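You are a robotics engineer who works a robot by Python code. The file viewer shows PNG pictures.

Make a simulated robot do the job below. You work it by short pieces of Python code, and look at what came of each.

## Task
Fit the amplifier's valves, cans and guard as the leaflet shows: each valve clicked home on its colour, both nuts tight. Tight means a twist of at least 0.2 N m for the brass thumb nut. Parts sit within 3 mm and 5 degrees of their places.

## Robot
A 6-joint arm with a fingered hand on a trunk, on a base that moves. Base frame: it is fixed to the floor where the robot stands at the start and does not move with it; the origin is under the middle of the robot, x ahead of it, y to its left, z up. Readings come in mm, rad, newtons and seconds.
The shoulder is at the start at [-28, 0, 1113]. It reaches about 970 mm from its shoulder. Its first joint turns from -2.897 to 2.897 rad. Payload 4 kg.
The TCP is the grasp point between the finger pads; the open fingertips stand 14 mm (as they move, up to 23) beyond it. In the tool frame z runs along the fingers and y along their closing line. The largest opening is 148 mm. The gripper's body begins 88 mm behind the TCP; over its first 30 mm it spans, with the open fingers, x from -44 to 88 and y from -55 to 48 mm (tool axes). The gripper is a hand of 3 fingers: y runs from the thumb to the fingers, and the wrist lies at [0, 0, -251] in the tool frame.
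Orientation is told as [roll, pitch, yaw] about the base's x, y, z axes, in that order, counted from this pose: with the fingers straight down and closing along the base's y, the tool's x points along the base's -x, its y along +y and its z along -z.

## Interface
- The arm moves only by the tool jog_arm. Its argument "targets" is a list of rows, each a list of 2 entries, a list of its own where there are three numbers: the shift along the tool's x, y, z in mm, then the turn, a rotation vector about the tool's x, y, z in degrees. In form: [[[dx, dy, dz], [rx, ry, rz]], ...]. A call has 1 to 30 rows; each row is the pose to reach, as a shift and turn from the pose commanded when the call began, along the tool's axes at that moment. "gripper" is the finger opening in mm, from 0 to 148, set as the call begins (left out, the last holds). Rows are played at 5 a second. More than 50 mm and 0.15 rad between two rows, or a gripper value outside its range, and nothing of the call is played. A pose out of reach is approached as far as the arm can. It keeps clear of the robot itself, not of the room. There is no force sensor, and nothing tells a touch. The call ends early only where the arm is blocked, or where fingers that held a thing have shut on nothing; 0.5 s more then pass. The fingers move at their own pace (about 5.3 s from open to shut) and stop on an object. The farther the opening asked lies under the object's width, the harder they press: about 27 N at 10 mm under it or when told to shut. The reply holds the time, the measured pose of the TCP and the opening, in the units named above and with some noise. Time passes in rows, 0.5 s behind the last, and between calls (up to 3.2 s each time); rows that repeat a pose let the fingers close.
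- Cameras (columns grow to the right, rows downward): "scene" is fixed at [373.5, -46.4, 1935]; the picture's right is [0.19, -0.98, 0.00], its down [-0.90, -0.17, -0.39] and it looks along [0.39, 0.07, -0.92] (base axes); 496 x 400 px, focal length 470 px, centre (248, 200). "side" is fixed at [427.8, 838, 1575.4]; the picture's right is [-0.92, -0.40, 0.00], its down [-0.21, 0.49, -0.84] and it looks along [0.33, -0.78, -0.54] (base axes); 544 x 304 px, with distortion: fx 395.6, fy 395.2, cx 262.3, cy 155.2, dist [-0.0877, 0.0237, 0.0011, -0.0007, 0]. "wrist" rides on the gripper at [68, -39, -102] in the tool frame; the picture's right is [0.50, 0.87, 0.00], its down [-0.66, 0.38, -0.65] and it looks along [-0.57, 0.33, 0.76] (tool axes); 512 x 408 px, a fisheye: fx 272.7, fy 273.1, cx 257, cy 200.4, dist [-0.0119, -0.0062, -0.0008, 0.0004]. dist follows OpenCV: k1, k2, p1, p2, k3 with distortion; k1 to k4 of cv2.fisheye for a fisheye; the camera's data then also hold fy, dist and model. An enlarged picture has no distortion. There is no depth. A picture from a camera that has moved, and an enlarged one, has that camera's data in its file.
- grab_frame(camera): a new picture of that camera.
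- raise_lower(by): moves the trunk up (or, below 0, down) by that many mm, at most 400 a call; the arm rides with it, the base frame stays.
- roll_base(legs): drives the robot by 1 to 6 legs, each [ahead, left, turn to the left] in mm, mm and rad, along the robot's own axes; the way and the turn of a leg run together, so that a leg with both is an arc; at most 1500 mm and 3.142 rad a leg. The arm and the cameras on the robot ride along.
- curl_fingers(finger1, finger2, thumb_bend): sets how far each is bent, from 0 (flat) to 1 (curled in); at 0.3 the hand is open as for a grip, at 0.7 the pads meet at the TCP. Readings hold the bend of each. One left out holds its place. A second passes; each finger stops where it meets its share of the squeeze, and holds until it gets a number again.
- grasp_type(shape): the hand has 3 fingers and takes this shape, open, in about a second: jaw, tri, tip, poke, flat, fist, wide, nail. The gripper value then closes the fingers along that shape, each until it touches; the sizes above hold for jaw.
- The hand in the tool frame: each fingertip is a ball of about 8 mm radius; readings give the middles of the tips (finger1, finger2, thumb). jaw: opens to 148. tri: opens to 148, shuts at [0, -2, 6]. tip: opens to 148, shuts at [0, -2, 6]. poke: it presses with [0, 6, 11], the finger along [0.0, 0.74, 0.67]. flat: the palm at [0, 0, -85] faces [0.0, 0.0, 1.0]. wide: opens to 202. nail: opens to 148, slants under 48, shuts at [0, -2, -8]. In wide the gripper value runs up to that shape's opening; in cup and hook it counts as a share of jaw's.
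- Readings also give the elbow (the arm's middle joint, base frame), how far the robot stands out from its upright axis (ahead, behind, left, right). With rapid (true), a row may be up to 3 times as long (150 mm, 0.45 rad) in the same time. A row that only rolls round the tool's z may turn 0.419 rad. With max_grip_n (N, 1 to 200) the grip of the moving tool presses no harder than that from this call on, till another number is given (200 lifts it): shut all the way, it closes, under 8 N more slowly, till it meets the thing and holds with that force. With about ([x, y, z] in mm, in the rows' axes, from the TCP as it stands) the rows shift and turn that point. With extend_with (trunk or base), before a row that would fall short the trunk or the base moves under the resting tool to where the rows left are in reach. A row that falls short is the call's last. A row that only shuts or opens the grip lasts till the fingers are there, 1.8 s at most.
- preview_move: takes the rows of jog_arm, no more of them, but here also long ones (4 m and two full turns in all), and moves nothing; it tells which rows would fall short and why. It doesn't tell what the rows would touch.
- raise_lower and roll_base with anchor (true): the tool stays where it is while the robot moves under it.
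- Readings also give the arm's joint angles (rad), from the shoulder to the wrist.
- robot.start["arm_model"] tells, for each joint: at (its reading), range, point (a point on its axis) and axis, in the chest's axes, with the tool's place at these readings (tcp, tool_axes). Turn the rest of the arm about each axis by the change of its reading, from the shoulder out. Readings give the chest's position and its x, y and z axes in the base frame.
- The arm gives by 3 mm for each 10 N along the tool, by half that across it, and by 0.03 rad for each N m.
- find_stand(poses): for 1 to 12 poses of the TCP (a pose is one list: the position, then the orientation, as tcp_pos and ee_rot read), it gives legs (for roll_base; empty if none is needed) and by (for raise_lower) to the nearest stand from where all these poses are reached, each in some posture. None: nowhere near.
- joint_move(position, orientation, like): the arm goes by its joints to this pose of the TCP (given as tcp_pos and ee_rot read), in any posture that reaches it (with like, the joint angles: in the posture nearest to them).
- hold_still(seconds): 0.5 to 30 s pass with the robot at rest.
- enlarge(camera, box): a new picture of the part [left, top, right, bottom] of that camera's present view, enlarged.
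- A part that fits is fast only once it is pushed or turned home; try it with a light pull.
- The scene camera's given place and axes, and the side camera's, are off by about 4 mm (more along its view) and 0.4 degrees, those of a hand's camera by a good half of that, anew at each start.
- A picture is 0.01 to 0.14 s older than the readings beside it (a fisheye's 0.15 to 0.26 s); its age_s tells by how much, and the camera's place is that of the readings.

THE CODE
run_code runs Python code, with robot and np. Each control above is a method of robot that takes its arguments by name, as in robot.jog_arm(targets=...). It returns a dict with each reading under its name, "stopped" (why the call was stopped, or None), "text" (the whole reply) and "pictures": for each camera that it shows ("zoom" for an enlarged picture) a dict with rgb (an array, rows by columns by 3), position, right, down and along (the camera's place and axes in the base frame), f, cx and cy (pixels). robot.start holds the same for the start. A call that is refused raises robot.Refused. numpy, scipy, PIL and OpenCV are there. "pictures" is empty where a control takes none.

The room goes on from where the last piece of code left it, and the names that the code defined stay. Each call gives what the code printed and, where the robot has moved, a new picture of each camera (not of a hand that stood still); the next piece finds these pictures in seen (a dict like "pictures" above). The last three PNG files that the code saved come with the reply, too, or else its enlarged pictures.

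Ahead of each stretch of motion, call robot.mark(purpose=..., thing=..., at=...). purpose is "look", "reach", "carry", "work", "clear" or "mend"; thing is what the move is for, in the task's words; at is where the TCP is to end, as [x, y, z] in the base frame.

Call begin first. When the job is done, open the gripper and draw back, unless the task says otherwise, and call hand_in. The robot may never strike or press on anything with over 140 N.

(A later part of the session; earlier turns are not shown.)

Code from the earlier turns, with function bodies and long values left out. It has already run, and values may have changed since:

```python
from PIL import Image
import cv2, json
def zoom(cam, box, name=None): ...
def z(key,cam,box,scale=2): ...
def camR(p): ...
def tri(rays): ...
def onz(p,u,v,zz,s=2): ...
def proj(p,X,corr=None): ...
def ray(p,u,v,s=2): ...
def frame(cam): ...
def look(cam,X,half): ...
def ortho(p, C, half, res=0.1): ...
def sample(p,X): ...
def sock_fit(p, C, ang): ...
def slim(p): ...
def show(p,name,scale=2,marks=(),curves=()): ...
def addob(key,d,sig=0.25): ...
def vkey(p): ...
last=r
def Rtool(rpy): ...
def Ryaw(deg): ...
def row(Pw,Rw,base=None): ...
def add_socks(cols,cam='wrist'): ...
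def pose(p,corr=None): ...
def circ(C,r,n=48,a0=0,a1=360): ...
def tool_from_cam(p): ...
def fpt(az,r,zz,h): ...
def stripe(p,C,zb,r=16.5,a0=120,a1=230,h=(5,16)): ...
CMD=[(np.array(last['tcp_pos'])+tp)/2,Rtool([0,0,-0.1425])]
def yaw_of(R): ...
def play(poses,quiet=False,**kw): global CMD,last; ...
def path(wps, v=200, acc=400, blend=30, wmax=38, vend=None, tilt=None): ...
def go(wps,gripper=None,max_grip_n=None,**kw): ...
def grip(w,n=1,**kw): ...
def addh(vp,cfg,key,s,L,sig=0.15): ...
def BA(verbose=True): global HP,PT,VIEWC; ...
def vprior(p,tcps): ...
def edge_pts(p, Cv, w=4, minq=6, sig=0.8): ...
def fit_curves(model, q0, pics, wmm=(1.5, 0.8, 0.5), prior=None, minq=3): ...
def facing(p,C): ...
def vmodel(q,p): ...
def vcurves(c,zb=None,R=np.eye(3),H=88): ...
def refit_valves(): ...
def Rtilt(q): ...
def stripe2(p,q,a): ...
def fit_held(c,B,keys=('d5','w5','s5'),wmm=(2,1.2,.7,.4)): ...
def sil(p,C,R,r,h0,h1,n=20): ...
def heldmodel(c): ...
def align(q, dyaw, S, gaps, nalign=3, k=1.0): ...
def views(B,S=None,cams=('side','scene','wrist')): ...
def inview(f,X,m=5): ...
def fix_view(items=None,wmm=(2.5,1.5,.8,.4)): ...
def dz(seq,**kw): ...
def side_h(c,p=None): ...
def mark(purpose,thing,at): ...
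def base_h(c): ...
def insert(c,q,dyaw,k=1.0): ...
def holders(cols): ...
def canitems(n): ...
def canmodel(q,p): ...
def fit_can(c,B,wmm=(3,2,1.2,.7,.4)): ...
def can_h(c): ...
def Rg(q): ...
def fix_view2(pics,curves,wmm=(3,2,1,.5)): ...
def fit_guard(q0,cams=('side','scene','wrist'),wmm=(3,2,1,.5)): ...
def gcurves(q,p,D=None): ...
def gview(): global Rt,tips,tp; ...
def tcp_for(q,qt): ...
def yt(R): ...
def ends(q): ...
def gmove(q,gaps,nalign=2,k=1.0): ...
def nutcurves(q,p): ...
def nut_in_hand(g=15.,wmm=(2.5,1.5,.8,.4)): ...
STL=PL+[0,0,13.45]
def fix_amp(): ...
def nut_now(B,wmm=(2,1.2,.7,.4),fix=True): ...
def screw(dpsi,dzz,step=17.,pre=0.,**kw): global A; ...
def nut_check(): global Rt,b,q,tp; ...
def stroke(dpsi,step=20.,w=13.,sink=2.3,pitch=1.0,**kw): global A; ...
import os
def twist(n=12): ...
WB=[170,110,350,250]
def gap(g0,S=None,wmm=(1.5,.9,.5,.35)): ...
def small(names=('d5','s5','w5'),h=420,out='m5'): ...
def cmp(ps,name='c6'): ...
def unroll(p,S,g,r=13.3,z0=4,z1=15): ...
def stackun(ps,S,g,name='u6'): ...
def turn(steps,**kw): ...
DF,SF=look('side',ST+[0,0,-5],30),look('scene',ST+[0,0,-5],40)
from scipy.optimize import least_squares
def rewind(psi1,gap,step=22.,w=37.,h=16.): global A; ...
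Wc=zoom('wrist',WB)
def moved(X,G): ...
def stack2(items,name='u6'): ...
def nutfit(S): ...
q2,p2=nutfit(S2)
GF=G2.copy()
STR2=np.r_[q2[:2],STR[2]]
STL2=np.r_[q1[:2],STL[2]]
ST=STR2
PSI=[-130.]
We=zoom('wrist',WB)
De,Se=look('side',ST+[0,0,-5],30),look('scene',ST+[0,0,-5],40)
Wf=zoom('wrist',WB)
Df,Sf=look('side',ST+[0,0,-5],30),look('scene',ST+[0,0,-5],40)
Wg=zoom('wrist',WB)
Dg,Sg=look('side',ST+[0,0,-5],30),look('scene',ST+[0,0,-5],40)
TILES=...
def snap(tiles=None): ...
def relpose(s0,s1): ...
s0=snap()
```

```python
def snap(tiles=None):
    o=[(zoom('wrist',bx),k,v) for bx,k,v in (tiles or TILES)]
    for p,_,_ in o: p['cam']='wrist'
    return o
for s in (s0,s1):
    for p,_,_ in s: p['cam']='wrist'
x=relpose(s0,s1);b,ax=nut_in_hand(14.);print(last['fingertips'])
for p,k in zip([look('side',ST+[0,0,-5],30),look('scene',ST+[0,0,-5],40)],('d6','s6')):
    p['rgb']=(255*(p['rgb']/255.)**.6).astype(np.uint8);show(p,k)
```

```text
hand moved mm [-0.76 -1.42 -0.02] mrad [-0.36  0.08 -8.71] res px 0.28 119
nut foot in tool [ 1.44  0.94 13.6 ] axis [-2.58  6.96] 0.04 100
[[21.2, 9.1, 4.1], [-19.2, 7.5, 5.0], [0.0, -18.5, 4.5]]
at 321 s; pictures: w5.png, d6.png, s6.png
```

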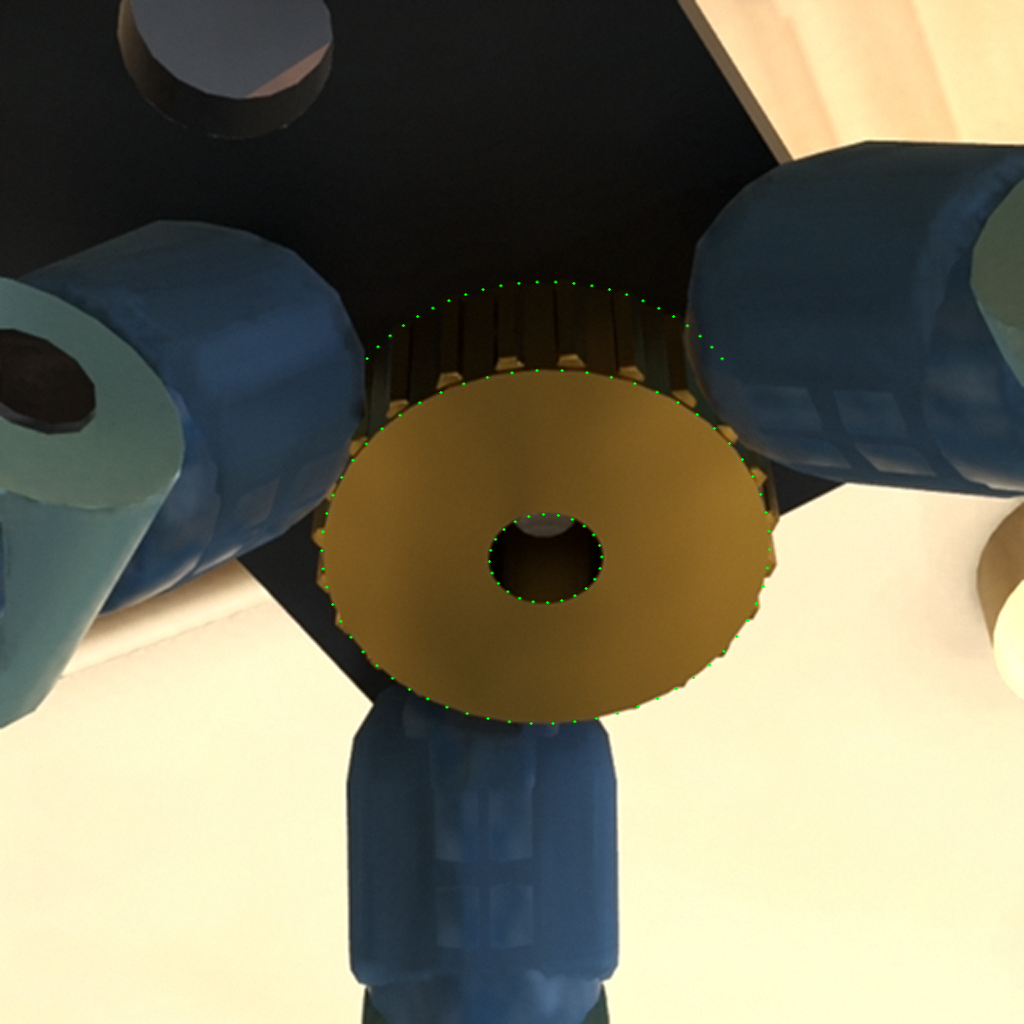

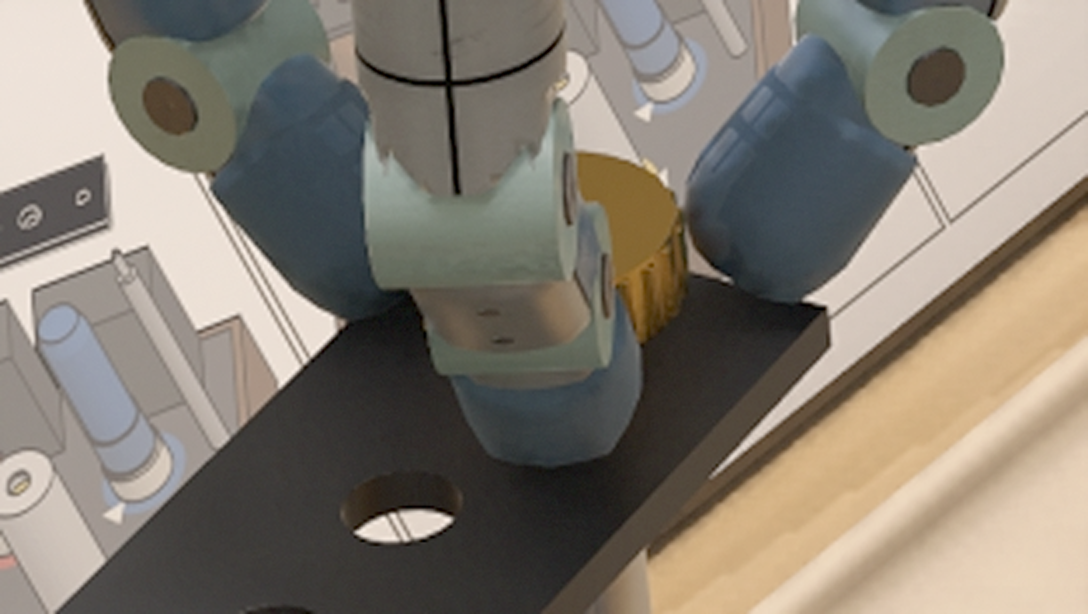

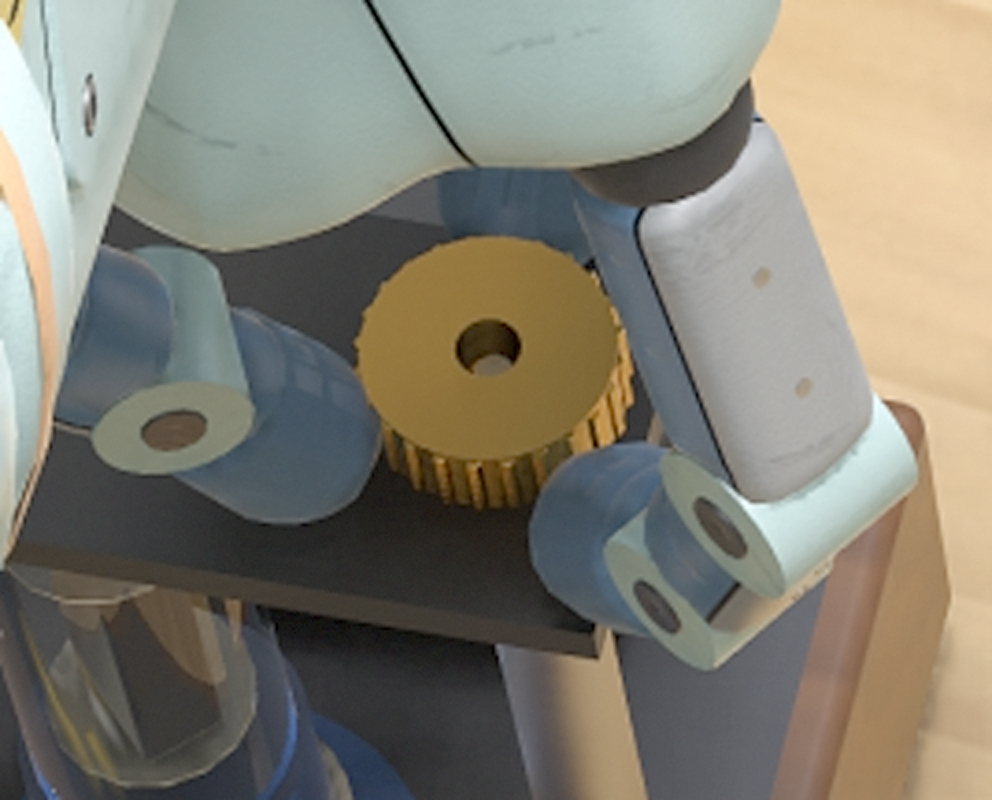

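```python
P0=CMD[0].copy();T=np.array([770.,20,1130])
mark('clear','second thumb nut',T)
y=PSI[0];C_=[CMD[0].copy(),CMD[1]];CMD[0]=P0+[0,0,4]
ps=[(P0+[0,0,d],CMD[1]) for d in (1.8,4)]+path([(P0+[0,0,75],y),(T,y+15)],v=170,acc=220,blend=45)
CMD[0]=P0
print(len(ps),robot.preview_move(targets=[row(P,R) for P,R in ps])['text'].split('\n')[0])
r=play(ps,gripper=80.)
G3,_=fit_guard(GF,cams=('side','scene'))
q2n,p2n=nutfit(STR2);q1n,p1n=nutfit(STL2)
print('guard holes - nuts',G3[:3]+Rg(G3)@[128,0,0]-q1n[:3],G3[:3]+Rg(G3)@[-128,0,0]-q2n[:3])
for c in ('green','yellow'): can_h(c)
for c in ('blue','red','brown'): print(c,base_h(c)[0])
stack2([(p2[0],STR2),(p2n[0],STR2),(p2[1],STR2),(p2n[1],STR2),(DF,STL),(p1n[0],STL2)])
show(look('side',[860,320,950],165),'a6');show(look('scene',[860,320,950],175),'b6');
```

```text
14 every row is in reach
t 324.1 cmd [ 770.   20. 1130.] -138.0 err [0.2 1.8 0.1] mrad [-2.97 -2.68 -0.45] w 79.2 tips r [48.   46.64 48.8 ] z [5.4 5.9 5.7] q [0.094, 0.113, 0.0, 1.667, 0.014, 1.213, 0.6] []
guard [ 884.69  319.   1019.36   -0.3    -3.93    7.56] 0.05 1177
nut [ 887.71  189.91 1017.83    2.29    0.2 ] [  1.22  -1.81 -10.04] 0.07 160
nut [ 884.39  447.9  1019.45    2.88    2.25] [ 0.01 -0.   -8.44] 0.08 207
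guard holes - nuts [-0.67 -0.9  -0.13] [-2.06  1.09  1.57]
can [ 0.41 -0.69 -0.16] [-1.83 -1.75] 0.01
can [ 0.63 -0.24 -0.26] [-3.72 -1.23] 0.06
blue [ 0.1  -0.    0.19  1.27  1.59  1.53]
red [0.18 0.11 0.15 0.29 0.2  0.03]
brown [ 0.21 -0.02 -0.07  0.35  0.17  1.33]
at 324 s; pictures: scene, wrist, side, u6.png, a6.png, b6.png
```

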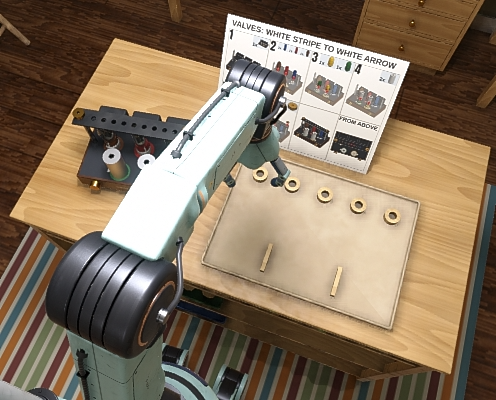

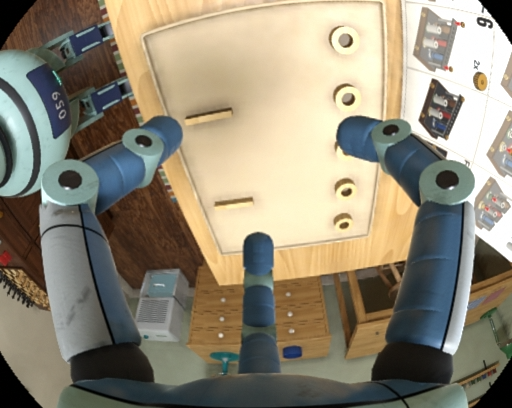

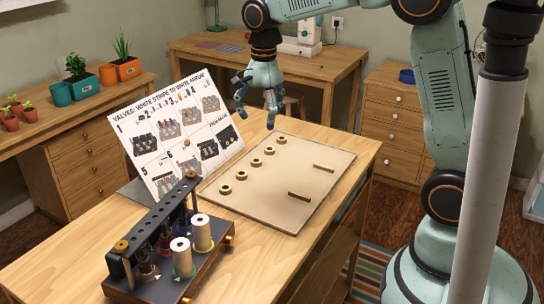

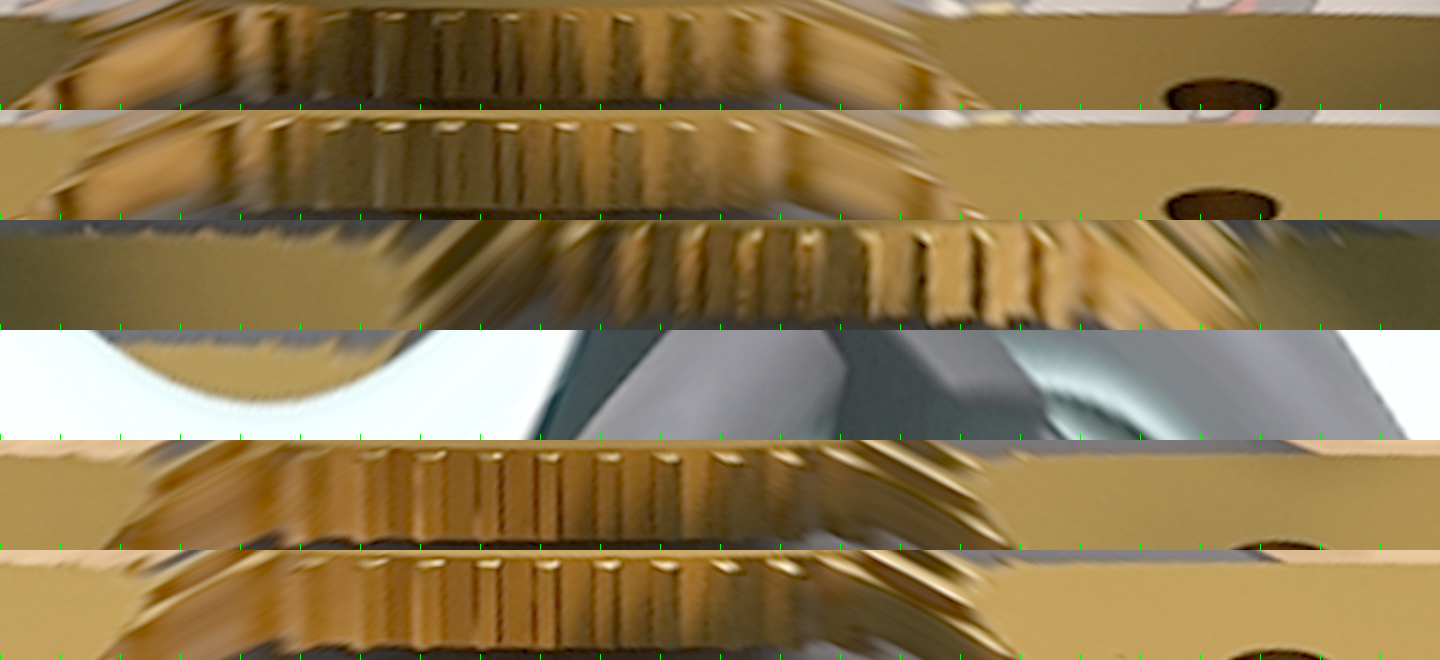

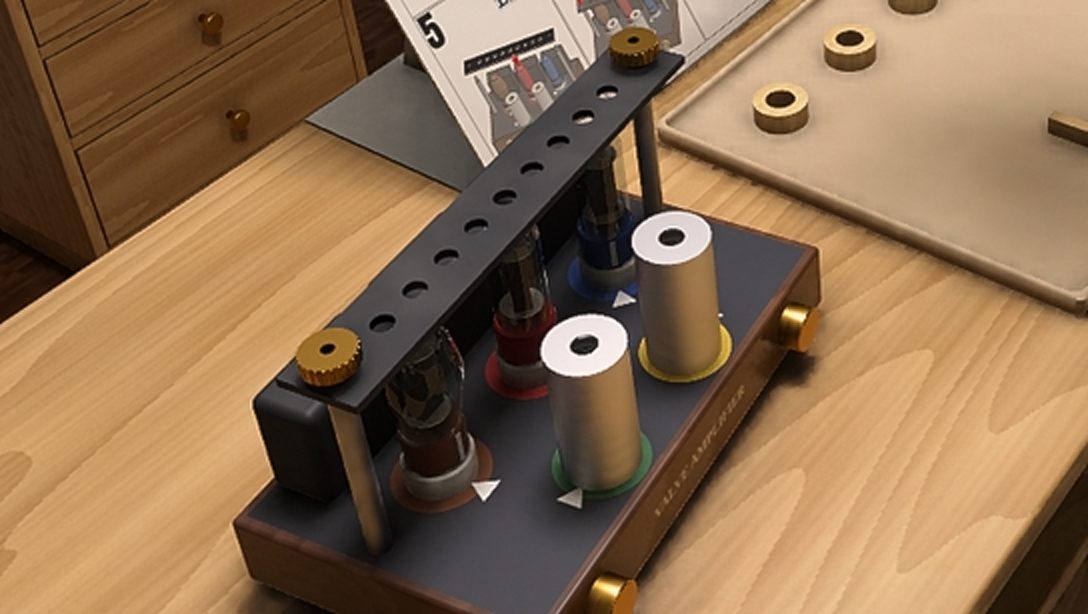

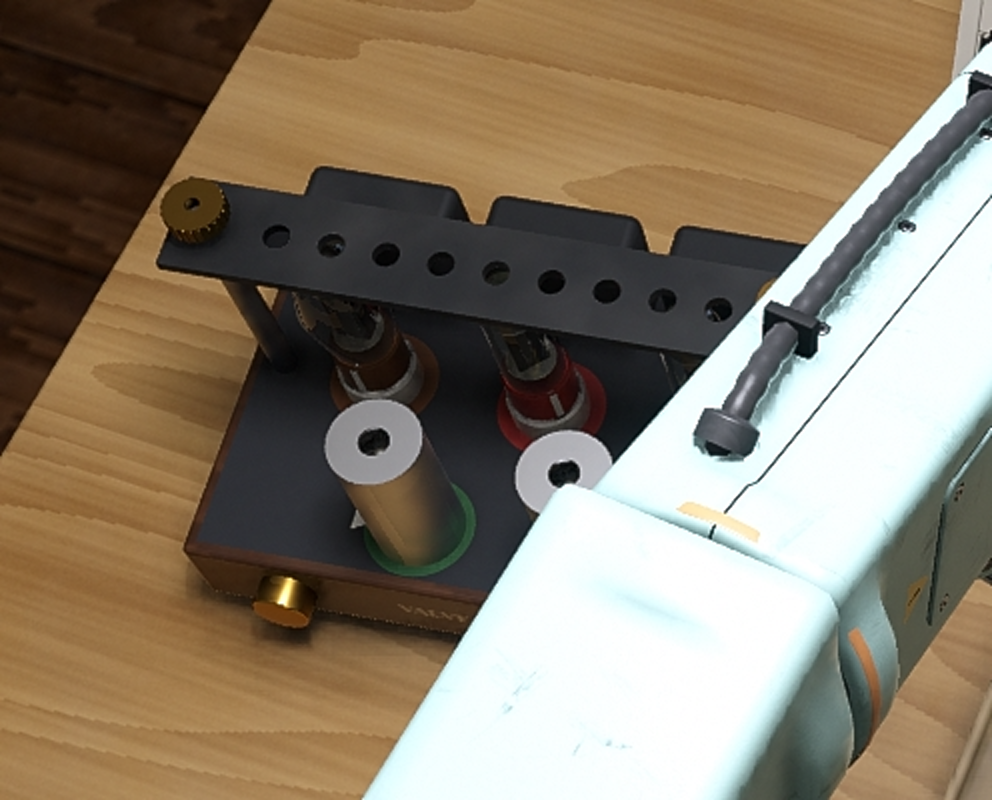

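Request:
hand_in()

```text
Handed in.
```

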